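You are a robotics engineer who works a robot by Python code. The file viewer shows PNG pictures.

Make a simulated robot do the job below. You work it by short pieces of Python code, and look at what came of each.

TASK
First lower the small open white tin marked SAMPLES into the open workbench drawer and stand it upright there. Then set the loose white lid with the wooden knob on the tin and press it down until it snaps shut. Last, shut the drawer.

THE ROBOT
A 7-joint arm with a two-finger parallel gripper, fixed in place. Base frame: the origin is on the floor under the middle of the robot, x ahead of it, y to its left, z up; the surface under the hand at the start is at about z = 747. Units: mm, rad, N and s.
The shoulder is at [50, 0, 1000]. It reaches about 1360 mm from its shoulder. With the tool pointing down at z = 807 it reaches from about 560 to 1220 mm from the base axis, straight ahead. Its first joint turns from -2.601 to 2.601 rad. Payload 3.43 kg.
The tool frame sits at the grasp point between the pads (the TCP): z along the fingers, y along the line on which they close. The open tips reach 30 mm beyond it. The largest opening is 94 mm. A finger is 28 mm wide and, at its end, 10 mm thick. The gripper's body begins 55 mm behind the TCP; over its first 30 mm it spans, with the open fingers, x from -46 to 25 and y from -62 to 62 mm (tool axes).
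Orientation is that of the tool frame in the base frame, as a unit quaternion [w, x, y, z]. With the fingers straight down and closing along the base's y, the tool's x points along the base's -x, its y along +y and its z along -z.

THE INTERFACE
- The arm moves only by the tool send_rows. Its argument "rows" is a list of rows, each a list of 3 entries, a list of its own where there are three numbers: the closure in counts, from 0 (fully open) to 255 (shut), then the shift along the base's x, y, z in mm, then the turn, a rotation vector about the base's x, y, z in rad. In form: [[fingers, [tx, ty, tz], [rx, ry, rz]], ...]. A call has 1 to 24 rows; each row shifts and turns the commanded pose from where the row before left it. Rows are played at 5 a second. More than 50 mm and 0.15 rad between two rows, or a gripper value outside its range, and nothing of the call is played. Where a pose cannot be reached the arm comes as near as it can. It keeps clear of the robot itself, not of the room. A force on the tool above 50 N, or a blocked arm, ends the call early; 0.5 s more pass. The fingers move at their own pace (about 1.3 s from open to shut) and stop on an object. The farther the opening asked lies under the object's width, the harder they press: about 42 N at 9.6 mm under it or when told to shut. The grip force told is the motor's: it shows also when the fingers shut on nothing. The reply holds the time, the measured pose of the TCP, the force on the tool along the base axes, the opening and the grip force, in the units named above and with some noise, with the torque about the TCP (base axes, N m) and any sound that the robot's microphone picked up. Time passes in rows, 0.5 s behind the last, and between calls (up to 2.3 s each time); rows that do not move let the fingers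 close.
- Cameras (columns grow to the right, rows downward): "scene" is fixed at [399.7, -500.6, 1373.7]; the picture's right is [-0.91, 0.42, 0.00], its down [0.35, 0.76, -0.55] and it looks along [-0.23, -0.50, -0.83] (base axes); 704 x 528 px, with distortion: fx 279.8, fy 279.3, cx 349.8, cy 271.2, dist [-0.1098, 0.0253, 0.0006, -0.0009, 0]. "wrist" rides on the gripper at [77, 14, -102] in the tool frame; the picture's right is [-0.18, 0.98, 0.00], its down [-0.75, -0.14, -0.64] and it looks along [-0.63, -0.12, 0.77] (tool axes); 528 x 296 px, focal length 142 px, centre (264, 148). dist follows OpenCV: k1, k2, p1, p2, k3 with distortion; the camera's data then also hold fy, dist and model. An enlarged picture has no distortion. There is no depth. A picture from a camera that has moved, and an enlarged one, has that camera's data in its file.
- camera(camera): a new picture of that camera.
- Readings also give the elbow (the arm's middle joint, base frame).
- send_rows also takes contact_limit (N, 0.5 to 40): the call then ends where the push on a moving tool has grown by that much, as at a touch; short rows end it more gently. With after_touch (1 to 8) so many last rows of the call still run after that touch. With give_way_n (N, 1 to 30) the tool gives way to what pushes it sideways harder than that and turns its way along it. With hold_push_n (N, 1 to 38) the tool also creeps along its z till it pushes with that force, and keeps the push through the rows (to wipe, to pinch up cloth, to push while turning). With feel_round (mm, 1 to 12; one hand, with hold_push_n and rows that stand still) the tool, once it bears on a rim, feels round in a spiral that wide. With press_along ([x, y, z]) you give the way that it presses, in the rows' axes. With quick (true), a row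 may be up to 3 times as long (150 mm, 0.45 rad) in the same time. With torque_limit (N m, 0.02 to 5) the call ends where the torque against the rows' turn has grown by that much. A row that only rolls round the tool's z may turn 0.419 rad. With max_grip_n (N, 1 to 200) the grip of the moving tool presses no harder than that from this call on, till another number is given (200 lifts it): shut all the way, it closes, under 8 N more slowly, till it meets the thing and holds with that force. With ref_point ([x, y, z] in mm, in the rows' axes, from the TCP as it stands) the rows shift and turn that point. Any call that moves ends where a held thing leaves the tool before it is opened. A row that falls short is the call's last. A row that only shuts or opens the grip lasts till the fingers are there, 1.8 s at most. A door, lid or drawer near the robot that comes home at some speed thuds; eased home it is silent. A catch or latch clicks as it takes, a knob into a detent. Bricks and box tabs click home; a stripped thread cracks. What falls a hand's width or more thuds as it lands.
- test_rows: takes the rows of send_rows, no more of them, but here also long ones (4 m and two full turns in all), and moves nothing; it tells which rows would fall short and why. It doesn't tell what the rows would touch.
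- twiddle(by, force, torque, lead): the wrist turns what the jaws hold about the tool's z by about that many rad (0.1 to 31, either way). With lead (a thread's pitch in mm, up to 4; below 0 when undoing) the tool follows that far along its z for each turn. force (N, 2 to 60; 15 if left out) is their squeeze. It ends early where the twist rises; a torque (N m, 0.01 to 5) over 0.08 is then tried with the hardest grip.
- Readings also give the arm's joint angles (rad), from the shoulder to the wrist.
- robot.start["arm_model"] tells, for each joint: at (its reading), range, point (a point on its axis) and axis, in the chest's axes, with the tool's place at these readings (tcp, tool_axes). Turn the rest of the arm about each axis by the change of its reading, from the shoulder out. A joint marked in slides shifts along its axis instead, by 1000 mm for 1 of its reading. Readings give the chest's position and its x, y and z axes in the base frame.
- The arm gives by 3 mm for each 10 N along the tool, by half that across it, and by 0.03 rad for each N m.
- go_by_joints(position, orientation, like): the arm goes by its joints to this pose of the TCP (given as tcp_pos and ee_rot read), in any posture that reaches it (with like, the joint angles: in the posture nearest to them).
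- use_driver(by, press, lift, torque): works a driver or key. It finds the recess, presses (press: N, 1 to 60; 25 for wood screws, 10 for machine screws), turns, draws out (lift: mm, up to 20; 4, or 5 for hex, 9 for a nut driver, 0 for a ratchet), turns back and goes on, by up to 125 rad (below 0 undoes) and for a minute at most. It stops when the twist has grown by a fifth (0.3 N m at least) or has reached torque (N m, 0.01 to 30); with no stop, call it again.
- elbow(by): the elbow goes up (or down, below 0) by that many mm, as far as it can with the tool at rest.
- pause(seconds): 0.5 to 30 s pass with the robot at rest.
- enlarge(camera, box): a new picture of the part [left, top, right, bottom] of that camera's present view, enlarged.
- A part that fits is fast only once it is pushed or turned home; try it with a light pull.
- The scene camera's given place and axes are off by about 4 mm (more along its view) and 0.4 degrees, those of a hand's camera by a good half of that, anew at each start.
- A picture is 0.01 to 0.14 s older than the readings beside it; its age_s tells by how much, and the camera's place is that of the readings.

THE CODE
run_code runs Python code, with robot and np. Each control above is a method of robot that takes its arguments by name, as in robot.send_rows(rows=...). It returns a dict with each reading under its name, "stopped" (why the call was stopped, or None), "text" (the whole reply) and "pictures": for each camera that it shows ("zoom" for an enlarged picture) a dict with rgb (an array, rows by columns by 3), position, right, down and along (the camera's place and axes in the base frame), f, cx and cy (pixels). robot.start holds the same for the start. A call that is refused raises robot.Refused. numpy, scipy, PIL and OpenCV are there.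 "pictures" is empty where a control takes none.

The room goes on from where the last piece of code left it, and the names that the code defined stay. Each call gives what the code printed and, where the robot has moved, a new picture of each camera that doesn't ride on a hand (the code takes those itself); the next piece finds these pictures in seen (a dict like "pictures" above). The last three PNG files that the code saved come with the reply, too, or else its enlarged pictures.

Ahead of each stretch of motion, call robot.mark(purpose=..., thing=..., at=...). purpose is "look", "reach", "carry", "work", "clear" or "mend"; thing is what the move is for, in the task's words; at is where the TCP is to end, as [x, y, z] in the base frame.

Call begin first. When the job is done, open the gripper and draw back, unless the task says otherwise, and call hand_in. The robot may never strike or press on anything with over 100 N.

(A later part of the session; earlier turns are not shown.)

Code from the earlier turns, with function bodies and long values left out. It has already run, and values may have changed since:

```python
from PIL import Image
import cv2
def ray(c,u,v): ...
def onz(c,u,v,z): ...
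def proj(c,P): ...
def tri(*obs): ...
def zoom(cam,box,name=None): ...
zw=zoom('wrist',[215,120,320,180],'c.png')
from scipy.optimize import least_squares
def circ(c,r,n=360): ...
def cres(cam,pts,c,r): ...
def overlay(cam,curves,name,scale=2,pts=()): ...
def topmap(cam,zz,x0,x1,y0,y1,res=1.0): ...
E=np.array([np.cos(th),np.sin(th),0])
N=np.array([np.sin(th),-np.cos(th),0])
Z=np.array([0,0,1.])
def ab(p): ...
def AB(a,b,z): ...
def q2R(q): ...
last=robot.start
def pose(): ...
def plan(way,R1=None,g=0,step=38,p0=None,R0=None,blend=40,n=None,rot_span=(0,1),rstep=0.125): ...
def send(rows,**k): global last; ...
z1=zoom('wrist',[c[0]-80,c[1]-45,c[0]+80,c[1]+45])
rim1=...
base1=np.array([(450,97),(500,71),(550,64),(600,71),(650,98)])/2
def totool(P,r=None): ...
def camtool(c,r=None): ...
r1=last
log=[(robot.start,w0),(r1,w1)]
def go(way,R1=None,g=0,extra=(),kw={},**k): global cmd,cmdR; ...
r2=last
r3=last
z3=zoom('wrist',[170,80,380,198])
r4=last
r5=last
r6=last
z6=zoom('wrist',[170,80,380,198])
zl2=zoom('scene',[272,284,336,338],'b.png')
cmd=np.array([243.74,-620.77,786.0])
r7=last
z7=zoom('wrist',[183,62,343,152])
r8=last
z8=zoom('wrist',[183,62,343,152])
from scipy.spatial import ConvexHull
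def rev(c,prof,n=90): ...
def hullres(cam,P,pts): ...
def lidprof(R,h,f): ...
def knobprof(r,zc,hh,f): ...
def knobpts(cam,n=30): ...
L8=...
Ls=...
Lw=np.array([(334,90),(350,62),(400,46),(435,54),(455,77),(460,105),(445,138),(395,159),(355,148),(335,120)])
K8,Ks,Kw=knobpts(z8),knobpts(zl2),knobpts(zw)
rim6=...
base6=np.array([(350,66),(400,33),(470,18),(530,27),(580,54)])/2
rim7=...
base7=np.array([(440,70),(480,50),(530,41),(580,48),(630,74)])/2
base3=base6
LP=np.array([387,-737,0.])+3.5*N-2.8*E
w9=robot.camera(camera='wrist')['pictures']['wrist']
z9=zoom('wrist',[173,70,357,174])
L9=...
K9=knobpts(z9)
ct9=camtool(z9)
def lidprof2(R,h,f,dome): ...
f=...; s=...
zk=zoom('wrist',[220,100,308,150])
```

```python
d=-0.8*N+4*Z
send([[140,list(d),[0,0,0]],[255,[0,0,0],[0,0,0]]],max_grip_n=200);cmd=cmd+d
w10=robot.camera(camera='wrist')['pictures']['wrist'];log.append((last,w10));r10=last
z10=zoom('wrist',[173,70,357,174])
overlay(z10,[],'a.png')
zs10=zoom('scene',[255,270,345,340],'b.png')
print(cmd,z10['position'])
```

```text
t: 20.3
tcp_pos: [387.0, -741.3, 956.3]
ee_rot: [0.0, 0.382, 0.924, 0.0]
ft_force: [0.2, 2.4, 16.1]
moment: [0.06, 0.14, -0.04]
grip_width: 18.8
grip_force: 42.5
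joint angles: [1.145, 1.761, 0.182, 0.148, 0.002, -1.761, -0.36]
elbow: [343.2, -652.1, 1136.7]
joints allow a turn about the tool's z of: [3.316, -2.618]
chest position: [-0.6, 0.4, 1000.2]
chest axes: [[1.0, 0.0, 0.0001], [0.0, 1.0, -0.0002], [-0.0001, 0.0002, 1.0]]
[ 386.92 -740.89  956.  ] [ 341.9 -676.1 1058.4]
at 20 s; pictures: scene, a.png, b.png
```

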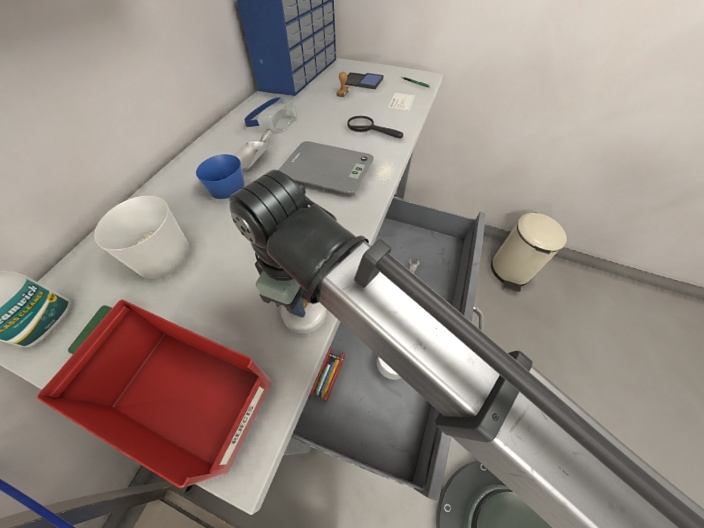

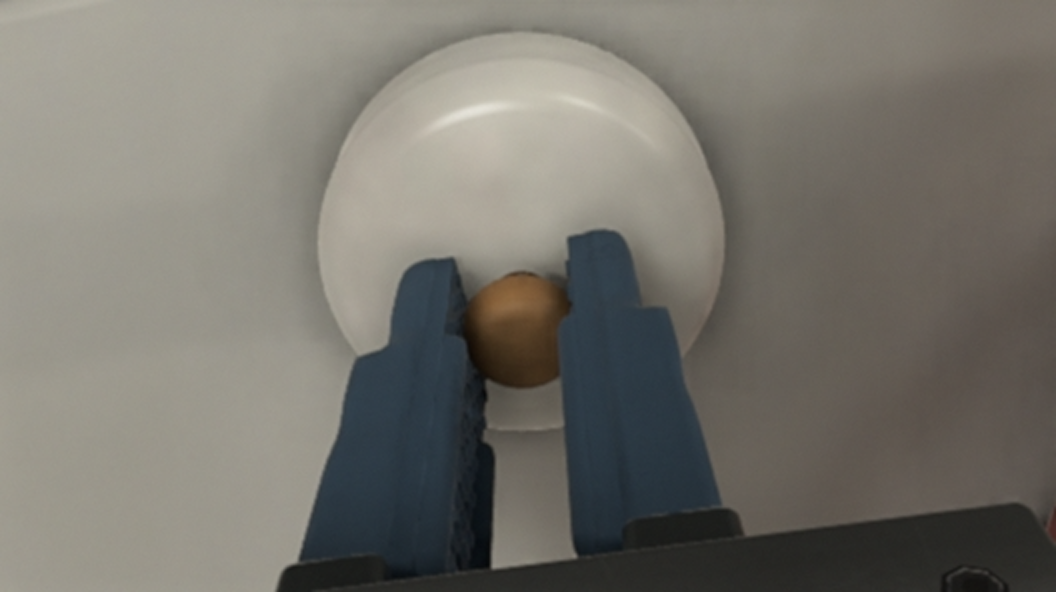

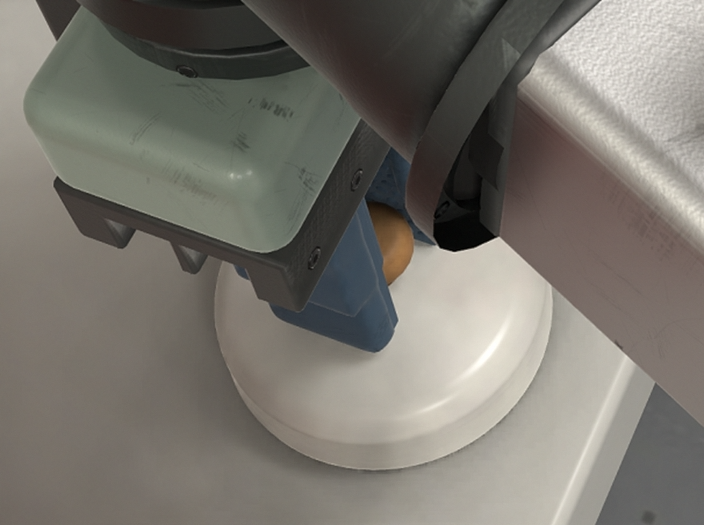

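```python
robot.mark(purpose='carry',thing='white lid with the wooden knob',at=[243.7,-620.8,850])
go([[cmd[0],cmd[1],1000],[243.74,-620.77,995],[243.74,-620.77,868]],g=255,blend=55,step=34)
w11=robot.camera(camera='wrist')['pictures']['wrist'];log.append((last,w11));r11=last
z11=zoom('wrist',[173,70,357,174])
z11b=zoom('wrist',[173,50,357,154])
overlay(z11,[],'a.png');overlay(z11b,[],'b.png')
zs11=zoom('scene',[350,320,440,390],'c.png')
print(cmd,z11['position'])
```

```text
t: 23.7
tcp_pos: [244.7, -622.0, 866.1]
ee_rot: [0.001, 0.382, 0.924, 0.001]
ft_force: [0.0, -0.4, 0.4]
moment: [-0.02, -0.02, -0.02]
grip_width: 18.8
grip_force: 41.7
joint angles: [1.269, 1.672, 0.093, 0.061, 0.002, -1.672, -0.483]
elbow: [214.1, -525.2, 1055.1]
joints allow a turn about the tool's z of: [3.491, -2.443]
chest position: [-0.5, 0.2, 1000.2]
chest axes: [[1.0, 0.0, 0.0], [0.0, 1.0, 0.0], [0.0, 0.0, 1.0]]
[ 243.74 -620.77  868.  ] [ 199.2 -557.4  967.8]
at 24 s; pictures: scene, a.png, b.png, c.png
```

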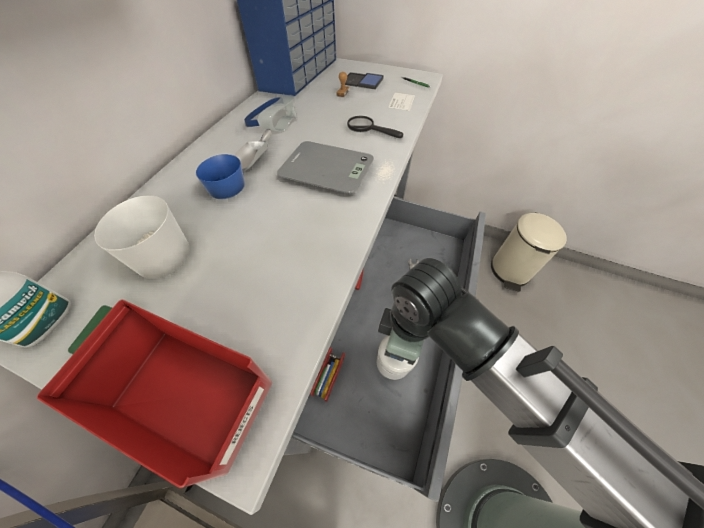

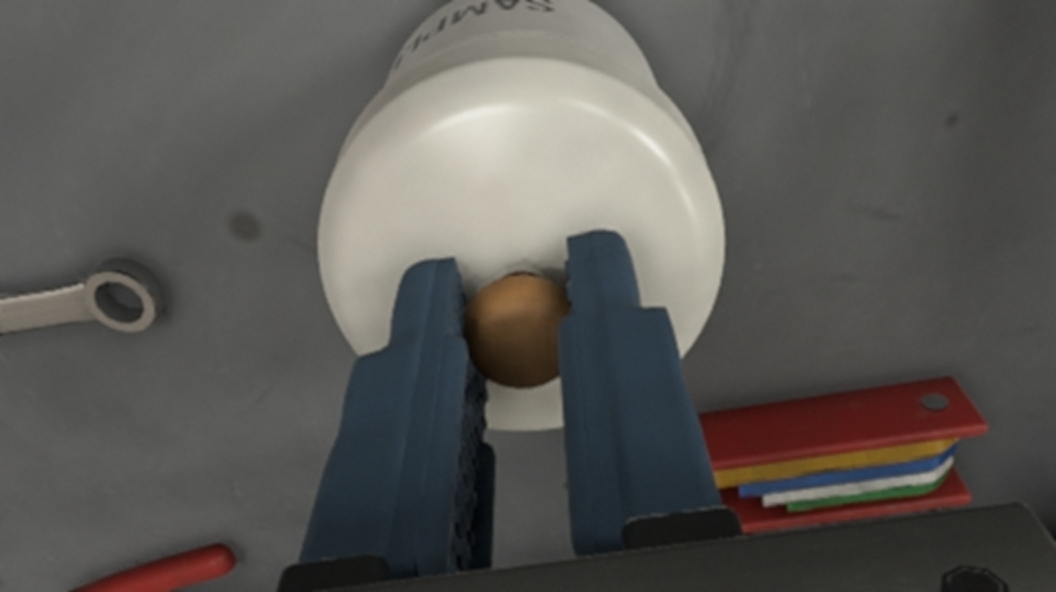

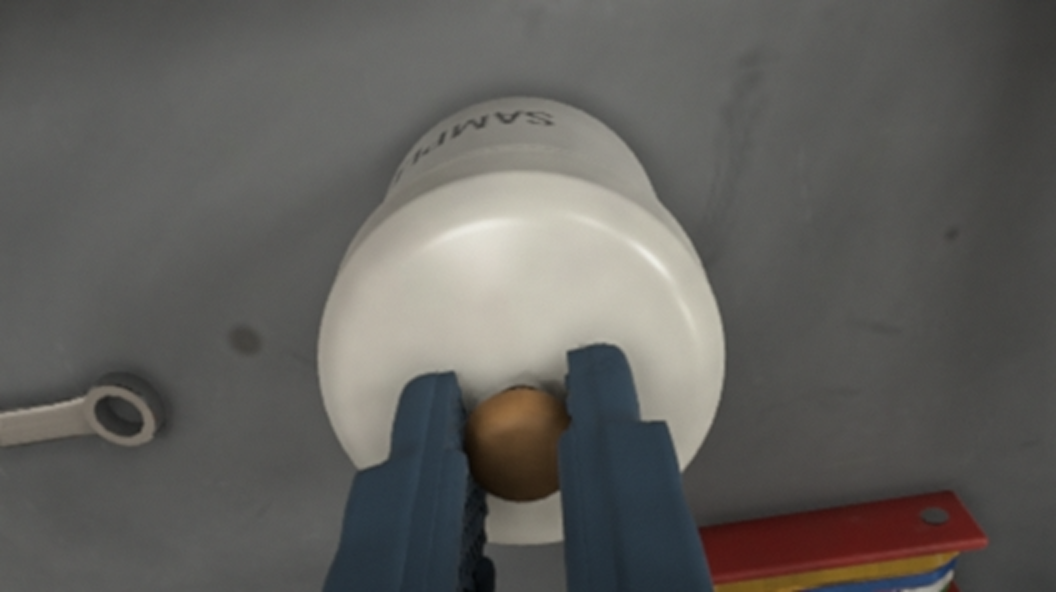

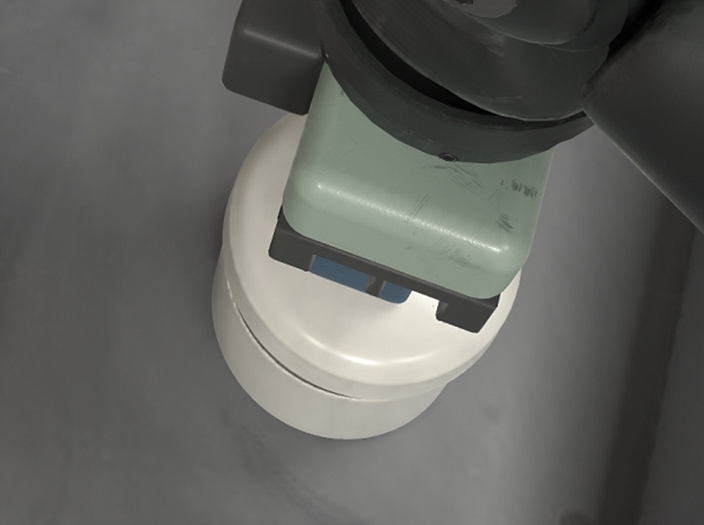

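```python
def refine(cam,P,rng=3.0,n=60,sel=None,minc=4):
    """edge points near the projected hull of P"""
    im=cv2.GaussianBlur(cam['rgb'].astype(np.float32).mean(2),(0,0),0.8)
    q=proj(cam,P);h=ConvexHull(q);V=q[h.vertices];V=np.vstack([V,V[:1]])
    s=np.r_[0,np.cumsum(np.linalg.norm(np.diff(V,axis=0),axis=1))];out=[]
    from scipy.ndimage import map_coordinates
    at=lambda t:np.array([np.interp(t%s[-1],s,V[:,0]),np.interp(t%s[-1],s,V[:,1])])
    for t in np.linspace(0,s[-1],n,endpoint=False):
        p=at(t);d=at(t+3)-at(t-3);d/=np.linalg.norm(d);nr=np.array([d[1],-d[0]])
        if sel and not sel(p): continue
        o=np.arange(-rng,rng+.01,0.1)
        v=np.mean([map_coordinates(im,(p[None]+k*d+o[:,None]*nr-0.5).T[::-1],order=3) for k in(-1,0,1)],0)
        g=np.abs(np.gradient(v,0.1));i=g.argmax()
        if 0<i<len(o)-1 and g[i]>minc: out.append(p+o[i]*nr)
    return np.array(out)
def showpts(cam,sets,name,scale=2):
    im=cv2.resize(cam['rgb'],None,fx=scale,fy=scale,interpolation=cv2.INTER_CUBIC).copy()
    for S,col in zip(sets,[(255,0,0),(0,0,255),(0,200,0)]):
        for p in S: cv2.circle(im,(int(p[0]*scale),int(p[1]*scale)),2,col,-1)
    Image.fromarray(im).save(name)
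LPf=lidprof(40.5,20.9,7.1);TP=[(38.3,0),(38.3,48.3)]
tinc=np.array([244.1,-621.4,745]);lidc=np.array([244.1,-621.4,806.7])
Lp=refine(z11b,rev(lidc,LPf),4,80,sel=lambda p:105<p[1]<228 or (247<p[0]<278 and p[1]>250))
Tp=refine(z11b,rev(tinc,TP),4,120,sel=lambda p:p[1]<96)
sl=least_squares(lambda c:hullres(z11b,rev(c,LPf),Lp),lidc);print('lid',sl.x,np.std(sl.fun))
for zz in (805.5,806.7,808):
    sl=least_squares(lambda c:hullres(z11b,rev(np.r_[c,zz],LPf),Lp),lidc[:2]);print('lid',zz,ab(np.r_[sl.x,zz]),np.std(sl.fun))
st=least_squares(lambda c:hullres(z11b,rev(np.r_[c,745],TP),Tp),tinc[:2]);print('tin',ab(np.r_[st.x,745]),np.std(st.fun))
showpts(z11b,[Lp,Tp],'a.png')
Ls11=np.array([(222,235),(228,190),(250,148),(285,117),(228,275),(260,337),(310,381),(375,400),(440,390),(490,350),(518,295)])
Ts11=np.array([(211,300),(218,345),(245,392),(290,428),(345,439),(400,428),(430,408),(214,270)])
sl=least_squares(lambda c:hullres(zs11,rev(c,LPf),Ls11),lidc);print('scene lid',ab(sl.x),np.std(sl.fun))
st=least_squares(lambda c:hullres(zs11,rev(np.r_[c,sl.x[2]-61.7],TP),Ts11),tinc[:2]);print('scene tin',ab(np.r_[st.x,sl.x[2]-61.7]),np.std(st.fun))
Lq=refine(zs11,rev(sl.x,LPf),4,80,sel=lambda p:(p[0]<290 and 118<p[1]<250) or (p[0]>450 and p[1]>280))
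Tq=refine(zs11,rev(np.r_[st.x,sl.x[2]-61.7],TP),4,80,sel=lambda p:p[1]>262 and p[0]<435)
for zz in (806.7,810,813):
    s1=least_squares(lambda c:hullres(zs11,rev(np.r_[c,zz],LPf),np.vstack([Lq,Ls11[5:8]])),lidc[:2]);s2=least_squares(lambda c:hullres(zs11,rev(np.r_[c,zz-61.7],TP),Tq),tinc[:2])
    print(zz,ab(np.r_[s1.x,zz]),ab(np.r_[s2.x,zz-61.7]),np.std(s1.fun).round(2),np.std(s2.fun).round(2))
showpts(zs11,[Lq,Tq],'b.png',1)
```

```text
lid [ 242.86 -621.35  806.15] 0.11242583187072573
lid 805.5 [-266.06  611.95  805.5 ] 0.1258980321193165
lid 806.7 [-266.01  611.66  806.7 ] 0.12336635513063911
lid 808 [-265.96  611.35  808.  ] 0.20335532348298682
tin [-266.28  612.81  745.  ] 0.23059171684133548
scene lid [-262.03  605.19  819.4 ] 0.4863975561479504
scene tin [-262.54  606.12  757.7 ] 0.22733902882685375
806.7 [-265.44  604.89  806.7 ] [-265.93  605.59  745.  ] 0.32 0.13
810 [-264.61  605.02  810.  ] [-265.15  605.71  748.3 ] 0.24 0.07
813 [-263.87  605.15  813.  ] [-264.44  605.82  751.3 ] 0.21 0.04
at 24 s; pictures: a.png, b.png
```

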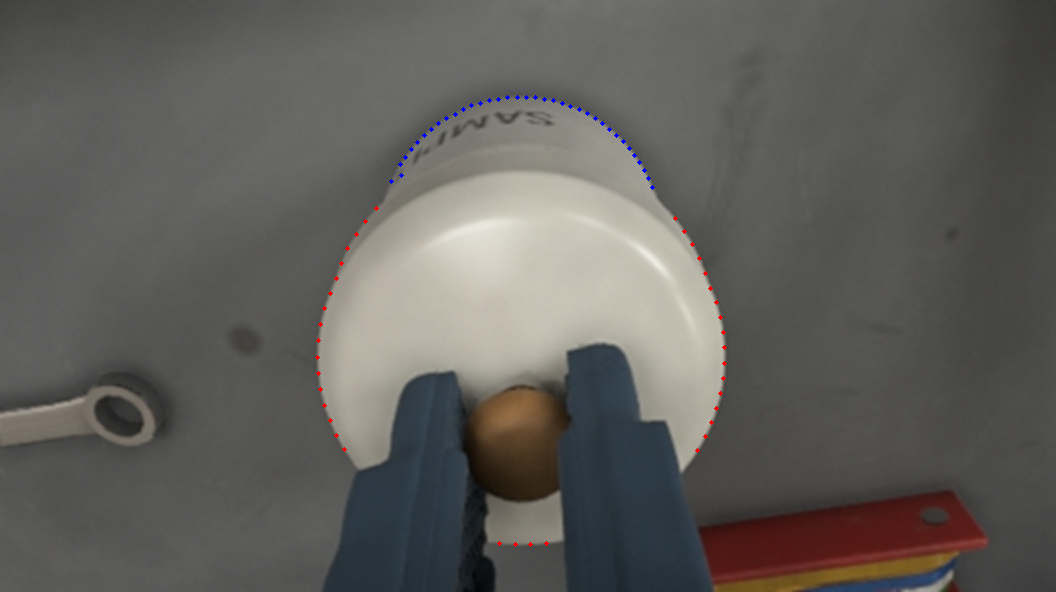

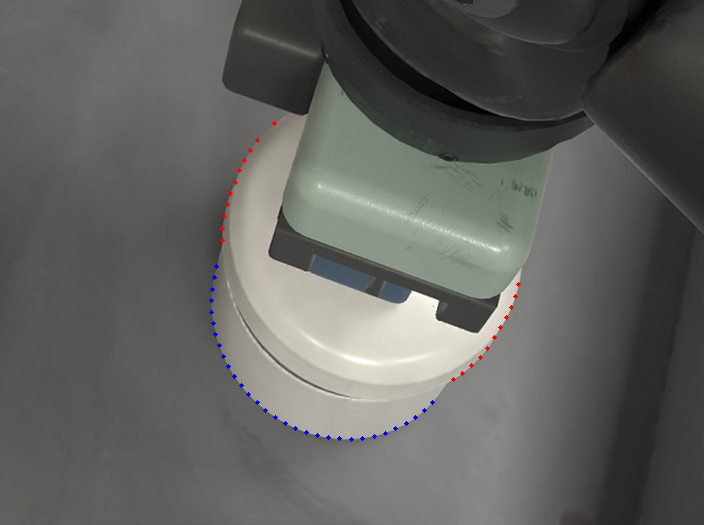

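```python
d=0.8*N-0.3*E
send([[255,list(d-4*Z),[0,0,0]],[255,[0,0,-4],[0,0,0]],[255,[0,0,-3],[0,0,0]]]+[[255,[0,0,-1.5],[0,0,0]]]*14,contact_limit=5)
w12=robot.camera(camera='wrist')['pictures']['wrist'];log.append((last,w12));r12=last
z12=zoom('wrist',[173,50,357,154])
overlay(z12,[],'a.png')
zs12=zoom('scene',[350,320,440,390],'c.png')
print(z12['position'])
```

```text
t: 25.7
tcp_pos: [244.3, -623.2, 853.4]
ee_rot: [0.001, 0.382, 0.924, 0.001]
ft_force: [-1.2, 0.0, -0.6]
moment: [0.0, -0.01, 0.0]
grip_width: 18.8
grip_force: 41.8
joint angles: [1.271, 1.651, 0.093, 0.063, 0.002, -1.651, -0.483]
elbow: [215.6, -527.7, 1042.1]
joints allow a turn about the tool's z of: [3.491, -2.443]
chest position: [-0.5, 0.2, 1000.2]
chest axes: [[1.0, 0.0, 0.0], [0.0, 1.0, 0.0], [0.0, 0.0, 1.0]]
stopped in row 7: the force on the tool changed by as much as was asked; the commanded pose now lies on the row's line, as far along as the tool got
[ 199.4 -557.7  955.1]
at 26 s; pictures: scene, a.png, c.png
```

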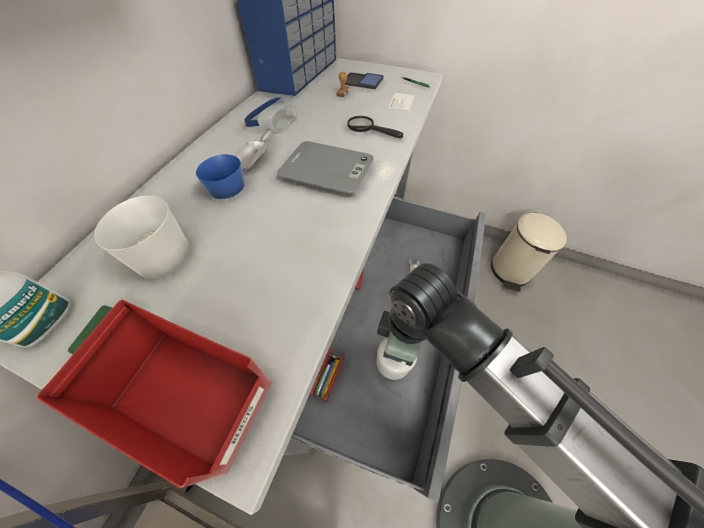

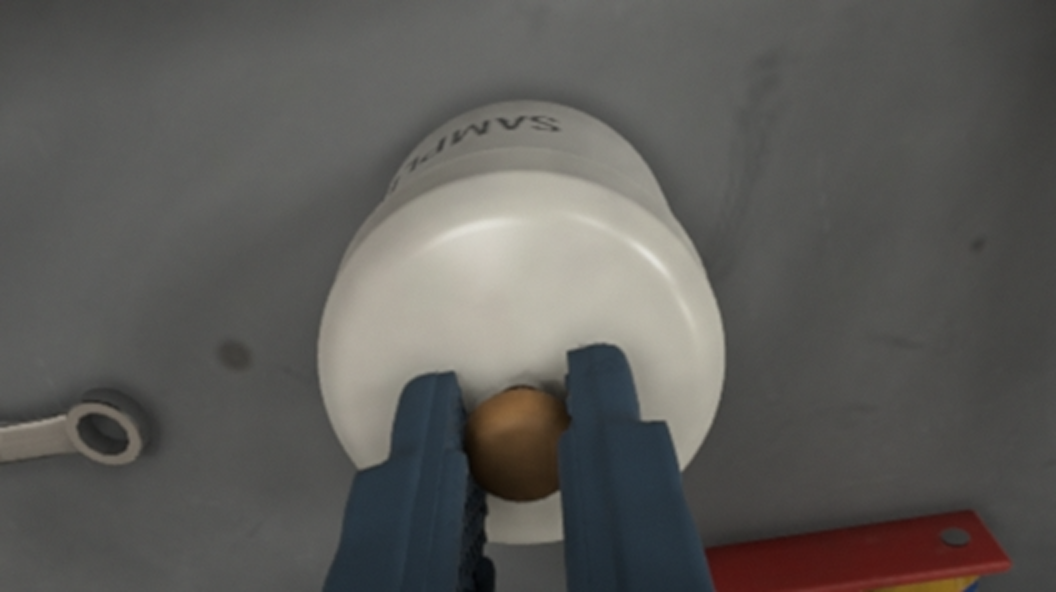

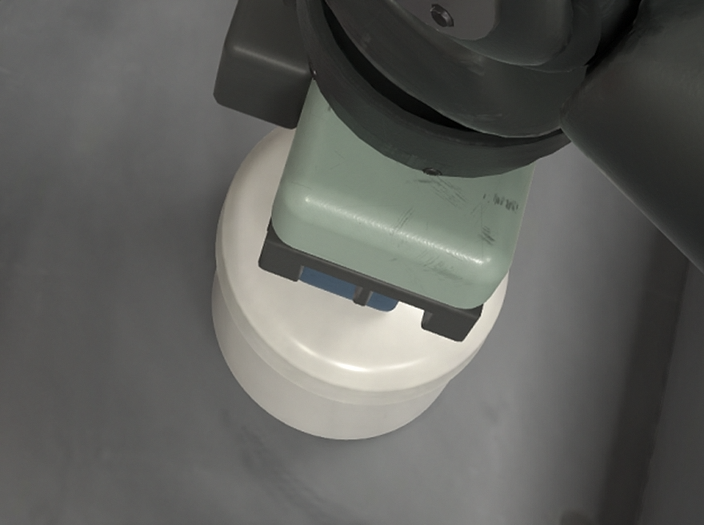

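```python
def offs(zw_,zs_,lz,show=True,tz=745):
    lc=np.array([243.5,-621.8,lz])
    Lp=refine(zw_,rev(lc,LPf),5,80,sel=lambda p:120<p[1]<228 or (247<p[0]<278 and p[1]>250))
    Tp=refine(zw_,rev(tinc,TP),6,120,sel=lambda p:p[1]<92)
    sl=least_squares(lambda c:hullres(zw_,rev(c,LPf),Lp),lc,loss='soft_l1',f_scale=0.2)
    st=least_squares(lambda c:hullres(zw_,rev(np.r_[c,tz],TP),Tp),tinc[:2],loss='soft_l1',f_scale=0.2)
    print('wrist lid',ab(sl.x),'tin',ab(np.r_[st.x,tz]),np.std(sl.fun).round(2),np.std(st.fun).round(2))
    ls=AB(-264,605.8,sl.x[2]+6.5);ts=AB(-264.4,605.8,751.3)
    Lq=refine(zs_,rev(ls,LPf),7,80,sel=lambda p:(p[0]<272 and 135<p[1]<255) or (p[0]>455 and p[1]>285))
    Tq=refine(zs_,rev(ts,TP),7,80,sel=lambda p:p[1]>285 and p[0]<435)
    s1=least_squares(lambda c:hullres(zs_,rev(np.r_[c,ls[2]],LPf),Lq),ls[:2],loss='soft_l1',f_scale=0.2);s2=least_squares(lambda c:hullres(zs_,rev(np.r_[c,ts[2]],TP),Tq),ts[:2],loss='soft_l1',f_scale=0.2)
    print('scene lid',ab(np.r_[s1.x,ls[2]]),'tin',ab(np.r_[s2.x,ts[2]]),np.std(s1.fun).round(2),np.std(s2.fun).round(2))
    if show: showpts(zw_,[Lp,Tp],'a.png');showpts(zs_,[Lq,Tq],'b.png',1)
offs(z11b,zs11,806.2,False)
offs(z12,zs12,793.5)
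```

```text
wrist lid [-266.03  611.78  806.16] tin [-266.29  612.82  745.  ] 0.13 0.85
scene lid [-263.31  605.31  812.66] tin [-264.44  605.81  751.3 ] 0.52 0.03
wrist lid [-266.07  611.88  793.39] tin [-265.04  611.77  745.  ] 0.14 1.39
scene lid [-264.54  606.5   799.89] tin [-264.34  605.76  751.3 ] 0.13 0.03
at 26 s; pictures: a.png, b.png
```

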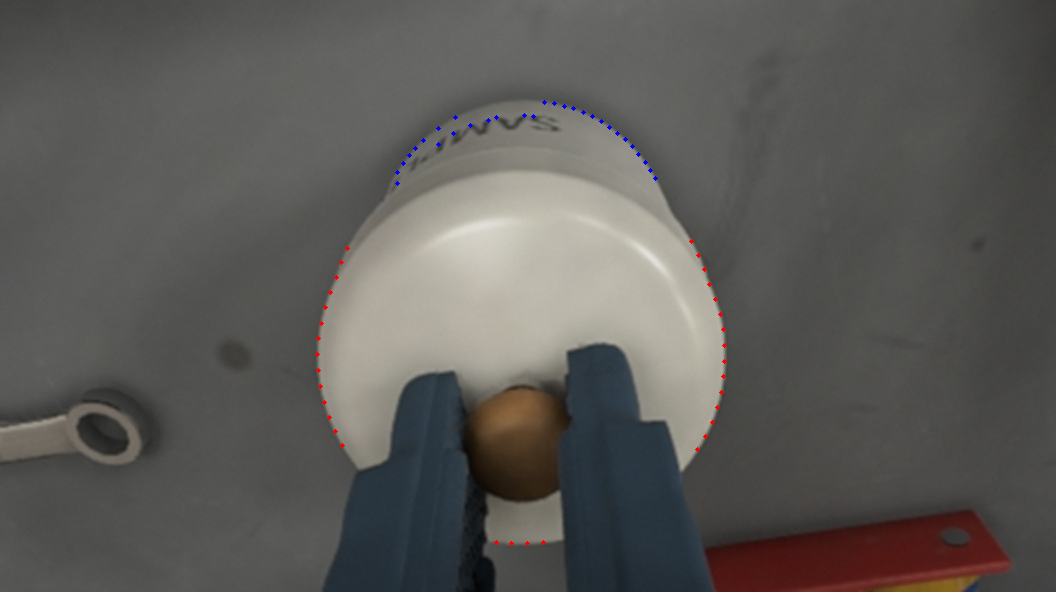

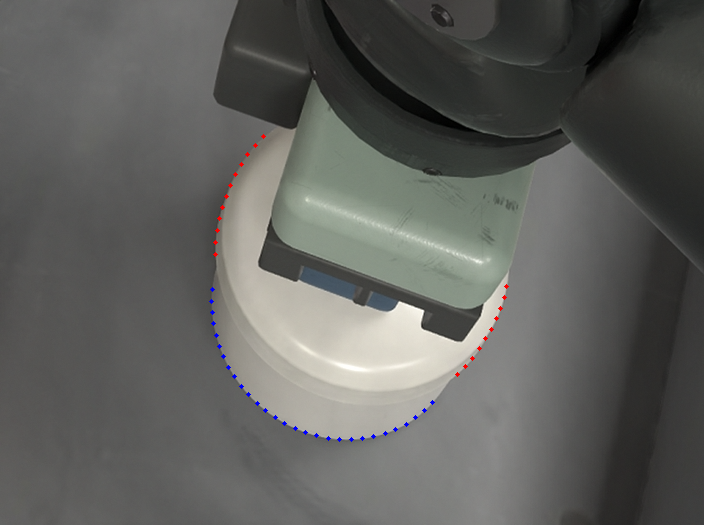

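```python
robot.mark(purpose='work',thing='white lid with the wooden knob',at=[244.3,-621.8,840])
d=0.9*E-0.5*N
send([[255,list(d),[0,0,0]]]+[[255,[0,0,-1.0],[0,0,0]]]*16,contact_limit=12)
w13=robot.camera(camera='wrist')['pictures']['wrist'];log.append((last,w13));r13=last
z13=zoom('wrist',[173,50,357,154])
zs13=zoom('scene',[350,320,440,390])
print(z13['position'])
offs(z13,zs13,z13['position'][2]-161.7)
```

```text
t: 29.3
tcp_pos: [244.6, -622.5, 840.8]
ee_rot: [0.001, 0.382, 0.924, 0.0]
ft_force: [0.4, -0.1, 8.6]
moment: [-0.01, 0.02, 0.03]
grip_width: 18.8
grip_force: 41.8
joint angles: [1.269, 1.632, 0.091, 0.061, 0.002, -1.63, -0.483]
elbow: [212.9, -525.9, 1031.1]
joints allow a turn about the tool's z of: [3.491, -2.443]
chest position: [-0.6, 0.4, 1000.2]
chest axes: [[1.0, 0.0, 0.0001], [0.0, 1.0, -0.0002], [-0.0001, 0.0002, 1.0]]
heard: snap
[ 200.5 -557.3  940.9]
wrist lid [-265.    612.47  779.16] tin [-265.08  612.61  745.  ] 0.13 0.05
scene lid [-263.87  605.87  785.66] tin [-264.12  605.8   751.3 ] 0.14 0.03
at 29 s; pictures: scene, a.png, b.png
```

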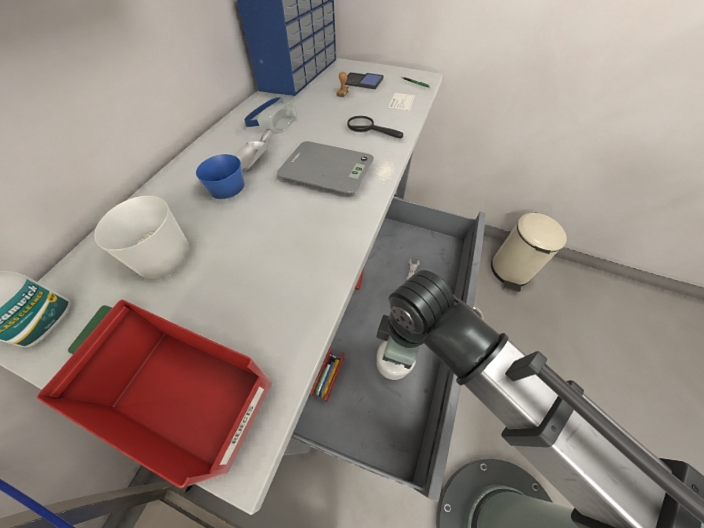

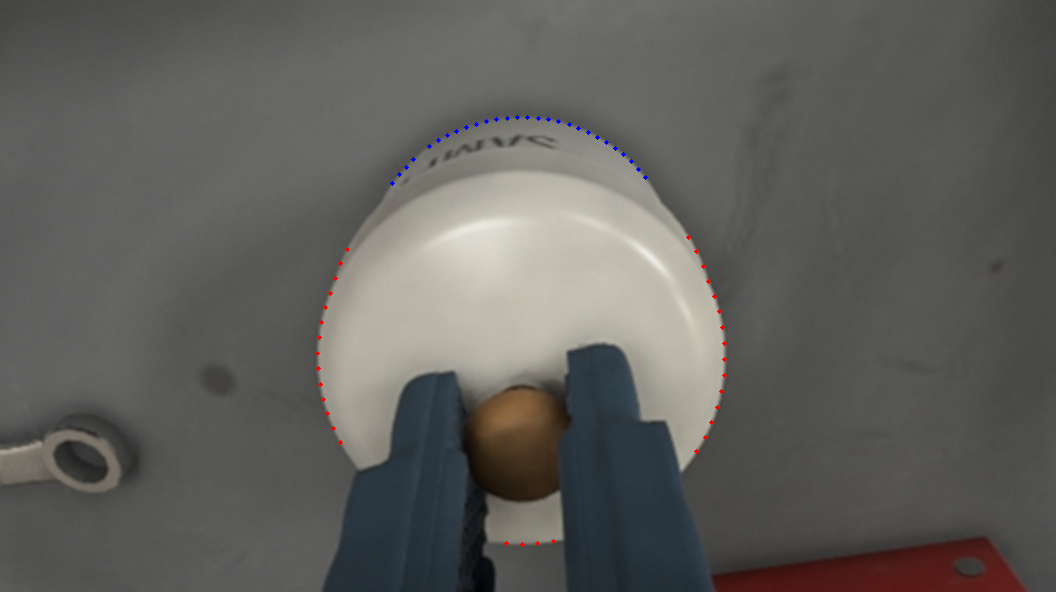

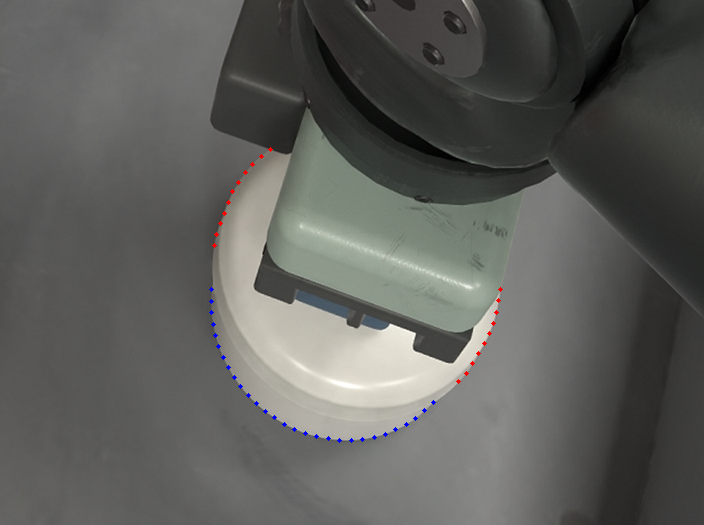

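```python
send([[255,[0,0,-1.0],[0,0,0]]]*4+[[255,[0,0,0],[0,0,0]]]*2,contact_limit=25)
w14=robot.camera(camera='wrist')['pictures']['wrist'];log.append((last,w14));r14=last
z14=zoom('wrist',[173,50,357,154])
zs14=zoom('scene',[350,320,440,390])
print(z14['position'])
offs(z14,zs14,z14['position'][2]-161.7)
```

```text
t: 30.7
tcp_pos: [244.4, -622.4, 840.8]
ee_rot: [0.002, 0.382, 0.924, 0.001]
ft_force: [3.0, -0.7, 16.3]
mean force: [2.34, -0.3, 16.32]
moment: [-0.05, -0.01, -0.02]
grip_width: 18.8
grip_force: 42.3
joint angles: [1.269, 1.63, 0.091, 0.061, 0.003, -1.628, -0.483]
elbow: [212.9, -525.9, 1031.1]
joints allow a turn about the tool's z of: [3.491, -2.443]
chest position: [-0.6, 0.5, 1000.2]
chest axes: [[1.0, 0.0, 0.0001], [0.0, 1.0, -0.0003], [-0.0001, 0.0003, 1.0]]
[ 200.1 -557.1  940.7]
wrist lid [-265.07  612.31  779.11] tin [-265.11  612.46  745.  ] 0.13 0.03
scene lid [-264.    605.74  785.61] tin [-264.17  605.7   751.3 ] 0.18 0.04
at 31 s; pictures: scene, a.png, b.png
```

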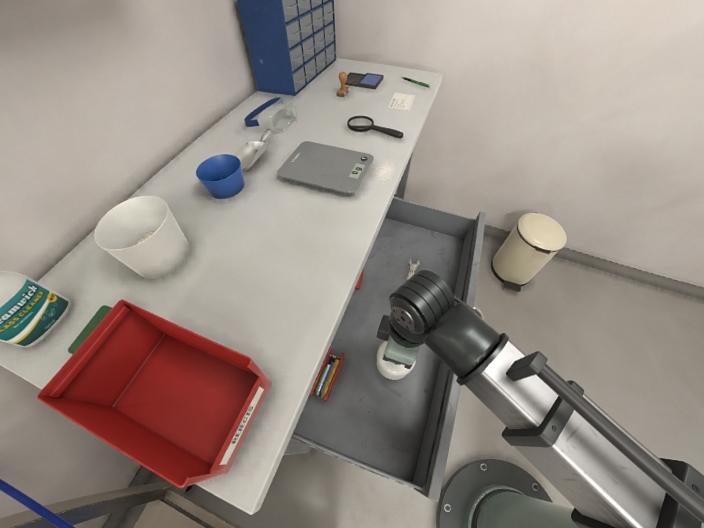

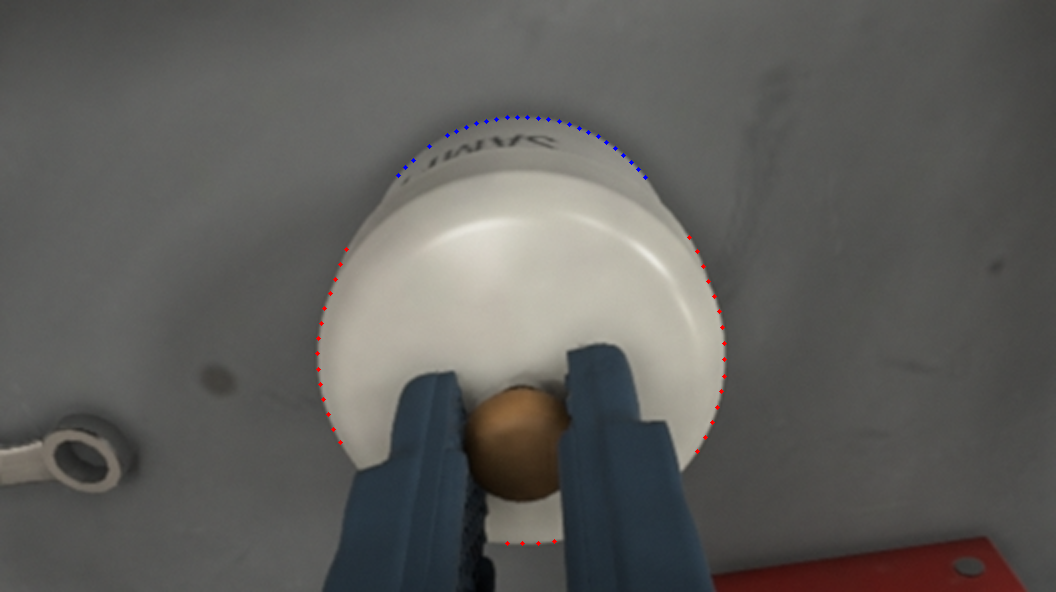

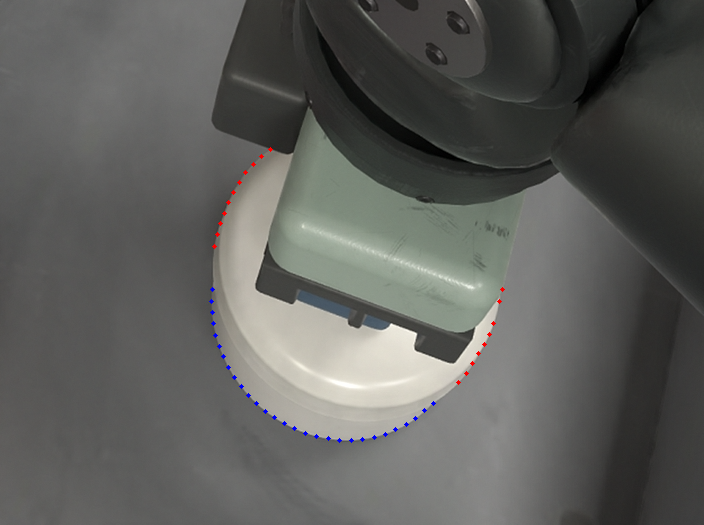

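```python
robot.mark(purpose='work',thing='white lid with the wooden knob',at=[244.4,-622.2,845])
send([[255,[0,0,4],[0,0,0]],[255,[0,0,4],[0,0,0]],[255,[0,0,3.5],[0,0,0]]])
w15=robot.camera(camera='wrist')['pictures']['wrist'];r15=last
z15=zoom('wrist',[173,50,357,154])
print(z15['position'])
dz=z15['position'][2]-z14['position'][2]
for zz in (z14,z15):
    col=cv2.GaussianBlur(zz['rgb'].astype(float).mean(2),(0,0),0.8)[45:66,255:270].mean(1);print('tin base edge row',45+np.argmax(np.gradient(col)))
Image.fromarray(np.vstack([z14['rgb'],z15['rgb']])).resize((792,888),Image.BICUBIC).save('a.png')
```

```text
t: 31.6
tcp_pos: [244.7, -621.6, 845.6]
ee_rot: [0.001, 0.382, 0.924, 0.001]
ft_force: [0.2, -0.8, -0.1]
moment: [-0.01, -0.01, -0.02]
grip_width: 18.8
grip_force: 41.4
joint angles: [1.269, 1.639, 0.091, 0.061, 0.002, -1.639, -0.483]
elbow: [213.6, -527.2, 1032.9]
joints allow a turn about the tool's z of: [3.491, -2.443]
chest position: [-0.5, 0.2, 1000.2]
chest axes: [[1.0, 0.0, 0.0], [0.0, 1.0, 0.0], [0.0, 0.0, 1.0]]
heard: pop
[ 200.3 -558.3  944.9]
tin base edge row 58
tin base edge row 56
at 32 s; pictures: scene, a.png
```

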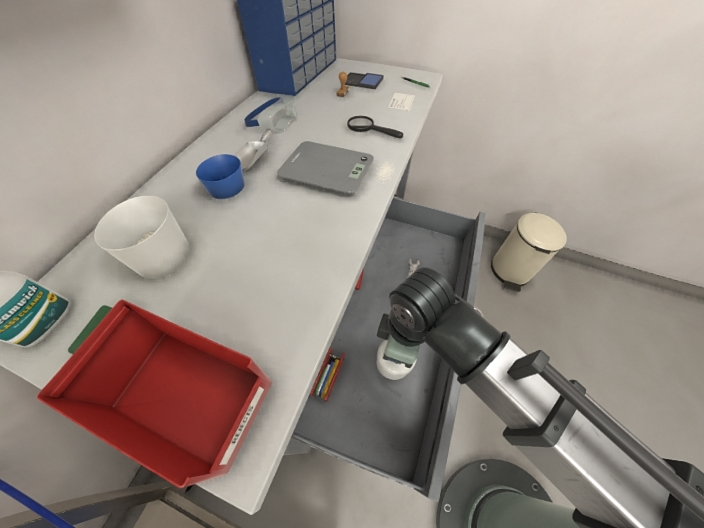

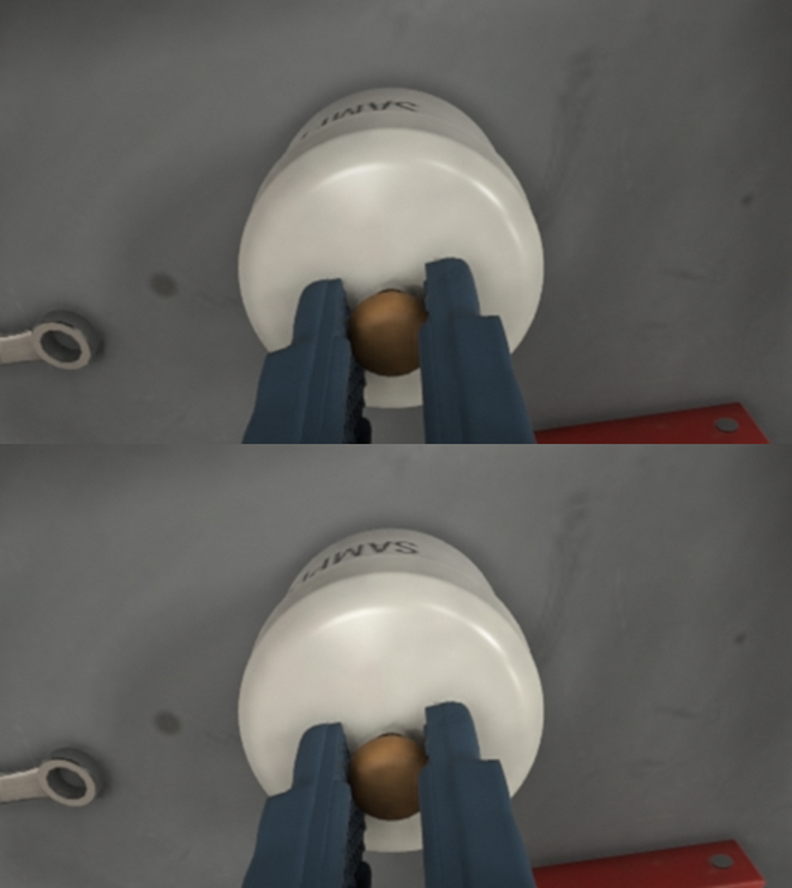

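```python
zs15=zoom('scene',[350,320,440,390])
offs(z15,zs15,z15['position'][2]-161.7)
zz=zoom('wrist',[220,55,308,105]);overlay(zz,[],'c.png')
for r in (r1,r2,r3,r4,r5,r6,r7,r8,r11,r12,r15): print(r['t'],r['ft_force'],r.get('mean force'))
print(r13.keys())
```

```text
wrist lid [-265.86  613.32  783.3 ] tin [-265.93  613.42  745.  ] 0.12 0.28
scene lid [-264.17  605.67  789.8 ] tin [-264.2   605.73  751.3 ] 0.31 0.02
3.0 [-0.5, -0.6, 0.8] None
4.7 [-0.1, -0.3, 0.4] None
6.3 [0.3, 0.3, 0.4] [-0.19, 0.07, -0.25]
11.0 [-0.4, -0.4, -1.4] None
13.6 [0.0, 0.0, 0.2] None
14.4 [-0.7, 0.3, -0.3] [0.12, -0.01, 0.2]
15.7 [0.2, 0.2, 0.3] None
18.3 [0.0, 0.0, 0.2] None
23.7 [0.0, -0.4, 0.4] None
25.7 [-1.2, 0.0, -0.6] None
31.6 [0.2, -0.8, -0.1] None
dict_keys(['stopped', 'text', 't', 'tcp_pos', 'ee_rot', 'ft_force', 'moment', 'grip_width', 'grip_force', 'joint angles', 'elbow', "joints allow a turn about the tool's z of", 'chest position', 'chest axes', 'heard', 'pictures'])
at 32 s; pictures: a.png, b.png, c.png
```

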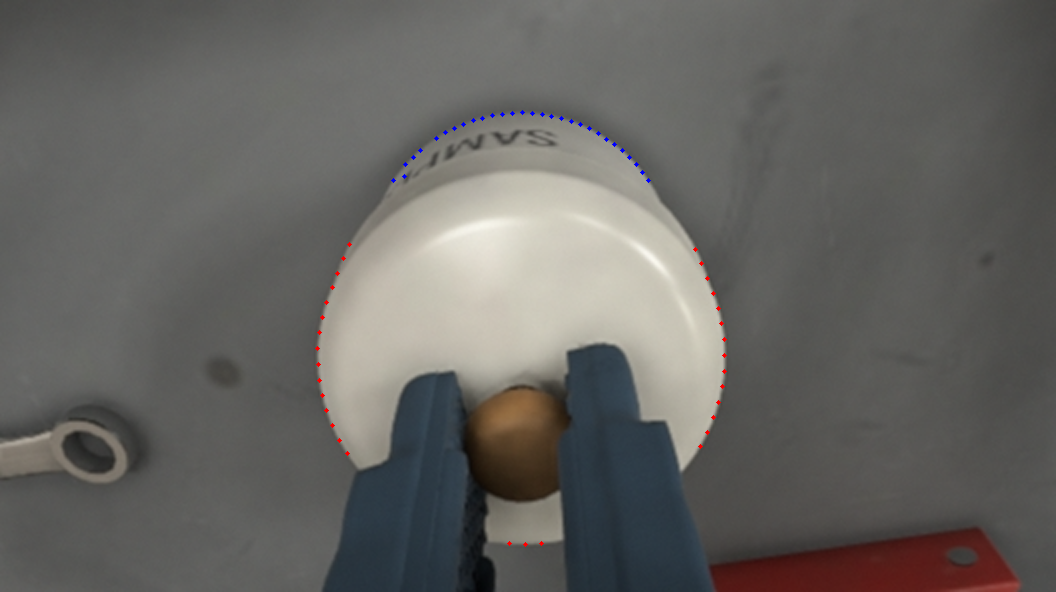

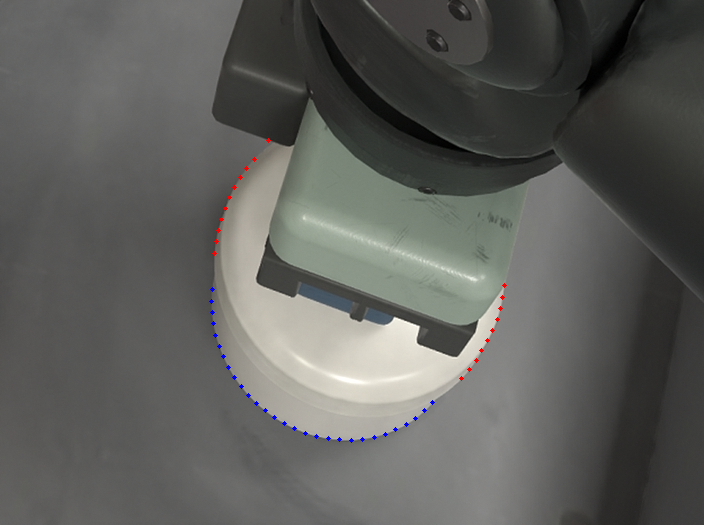

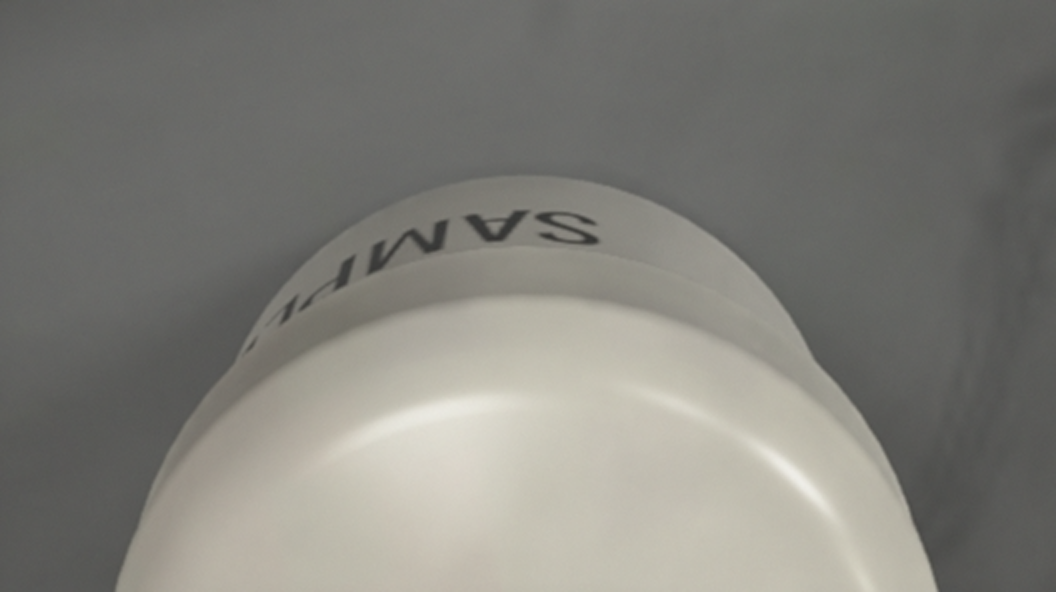

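```python
robot.mark(purpose='mend',thing='white lid with the wooden knob',at=[244.4,-622,868])
send([[255,[0,0,dz],[0,0,0]] for dz in (3,6,7,5,2)])
w16=robot.camera(camera='wrist')['pictures']['wrist'];r16=last
z16=zoom('wrist',[173,50,357,154]);zs16=zoom('scene',[350,320,440,390])
print(z16['position'])
offs(z16,zs16,z16['position'][2]-161.7)
```

```text
t: 32.9
tcp_pos: [243.9, -620.0, 867.9]
ee_rot: [0.001, 0.382, 0.924, 0.001]
ft_force: [0.3, 0.0, -0.3]
moment: [-0.02, -0.01, 0.02]
grip_width: 18.8
grip_force: 42.0
joint angles: [1.269, 1.674, 0.093, 0.063, 0.002, -1.674, -0.482]
elbow: [213.4, -526.8, 1059.8]
joints allow a turn about the tool's z of: [3.491, -2.443]
chest position: [-0.5, 0.2, 1000.2]
chest axes: [[1.0, 0.0, 0.0], [0.0, 1.0, 0.0], [0.0, 0.0, 1.0]]
[ 199.9 -555.9  969.1]
wrist lid [-264.26  611.35  807.5 ] tin [-265.14  612.    745.  ] 0.1 1.32
scene lid [-262.57  605.49  814.  ] tin [-264.19  605.73  751.3 ] 0.14 0.03
at 33 s; pictures: scene, a.png, b.png
```

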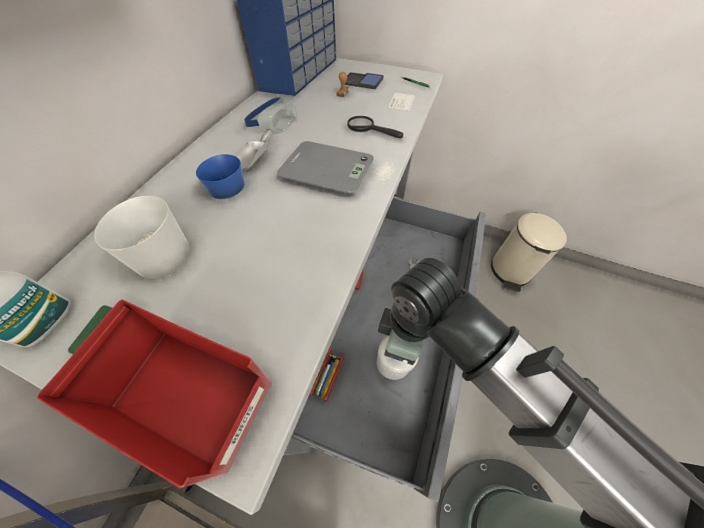

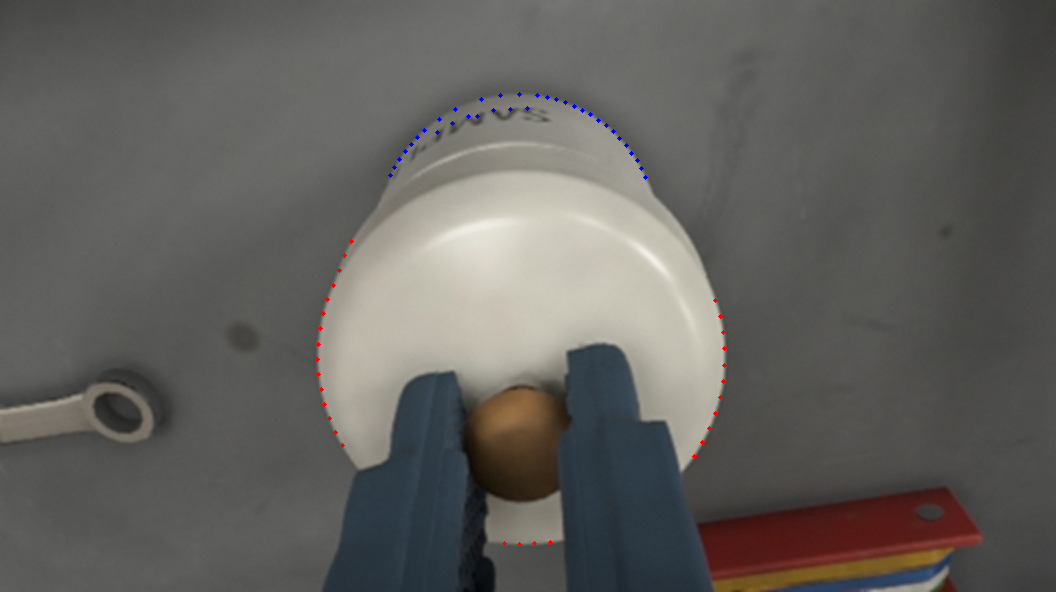

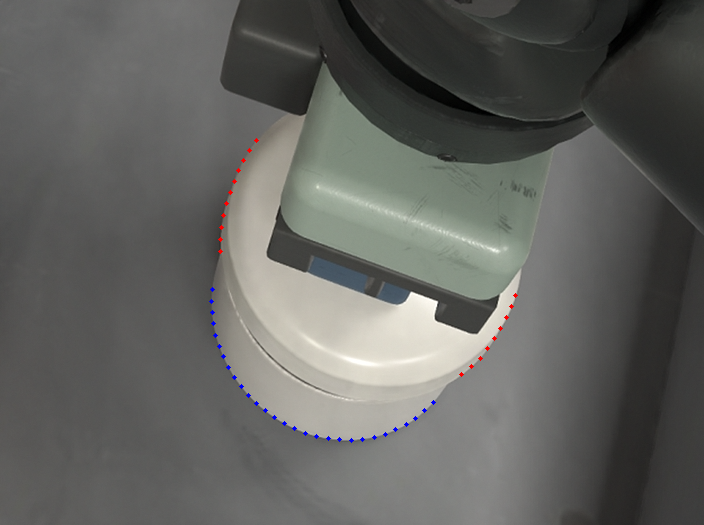

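```python
robot.mark(purpose='work',thing='white lid with the wooden knob',at=[244.4,-622,840])
send([[255,[0,0,-dz],[0,0,0]] for dz in (3,4,4,2,2,2,3,3,2,1,1,1,1,1,1,1,1)],contact_limit=5)
r17=last
z17=zoom('wrist',[173,50,357,154]);print(z17['position'])
if last['tcp_pos'][2]<848:
    send([[255,[0,0,0],[0,0,0]]]*10,hold_push_n=32)
r18=last
z18=zoom('wrist',[173,50,357,154]);zs18=zoom('scene',[350,320,440,390])
print(z18['position'])
offs(z18,zs18,z18['position'][2]-161.7)
```

```text
t: 36.4
tcp_pos: [243.7, -620.3, 840.0]
ee_rot: [0.001, 0.382, 0.924, 0.001]
ft_force: [0.1, -0.6, 1.1]
moment: [-0.01, -0.05, 0.0]
grip_width: 18.8
grip_force: 41.8
joint angles: [1.269, 1.634, 0.091, 0.061, 0.002, -1.632, -0.483]
elbow: [214.7, -526.1, 1033.2]
joints allow a turn about the tool's z of: [3.491, -2.443]
chest position: [-0.5, 0.2, 1000.2]
chest axes: [[1.0, 0.0, 0.0], [0.0, 1.0, 0.0], [0.0, 0.0, 1.0]]
stopped in row 15: the force on the tool changed by as much as was asked; the commanded pose now lies on the row's line, as far along as the tool got
[ 198.9 -556.1  941.3]
t: 38.5
tcp_pos: [244.5, -621.2, 839.0]
ee_rot: [0.001, 0.382, 0.924, 0.0]
ft_force: [0.4, 0.3, 28.1]
mean force: [0.08, 0.47, 27.06]
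moment: [0.04, 0.02, 0.0]
grip_width: 18.8
grip_force: 41.9
joint angles: [1.269, 1.63, 0.091, 0.061, 0.002, -1.63, -0.483]
elbow: [215.2, -526.0, 1032.1]
joints allow a turn about the tool's z of: [3.491, -2.443]
chest position: [-0.7, 0.7, 1000.2]
chest axes: [[1.0, 0.0, 0.0002], [0.0, 1.0, -0.0006], [-0.0002, 0.0006, 1.0]]
heard: snap
[ 200.6 -556.5  941.2]
wrist lid [-264.4   612.3   779.64] tin [-264.51  612.6   745.  ] 0.13 0.05
scene lid [-263.01  605.58  786.14] tin [-263.64  605.41  751.3 ] 0.18 0.06
at 39 s; pictures: scene, a.png, b.png
```

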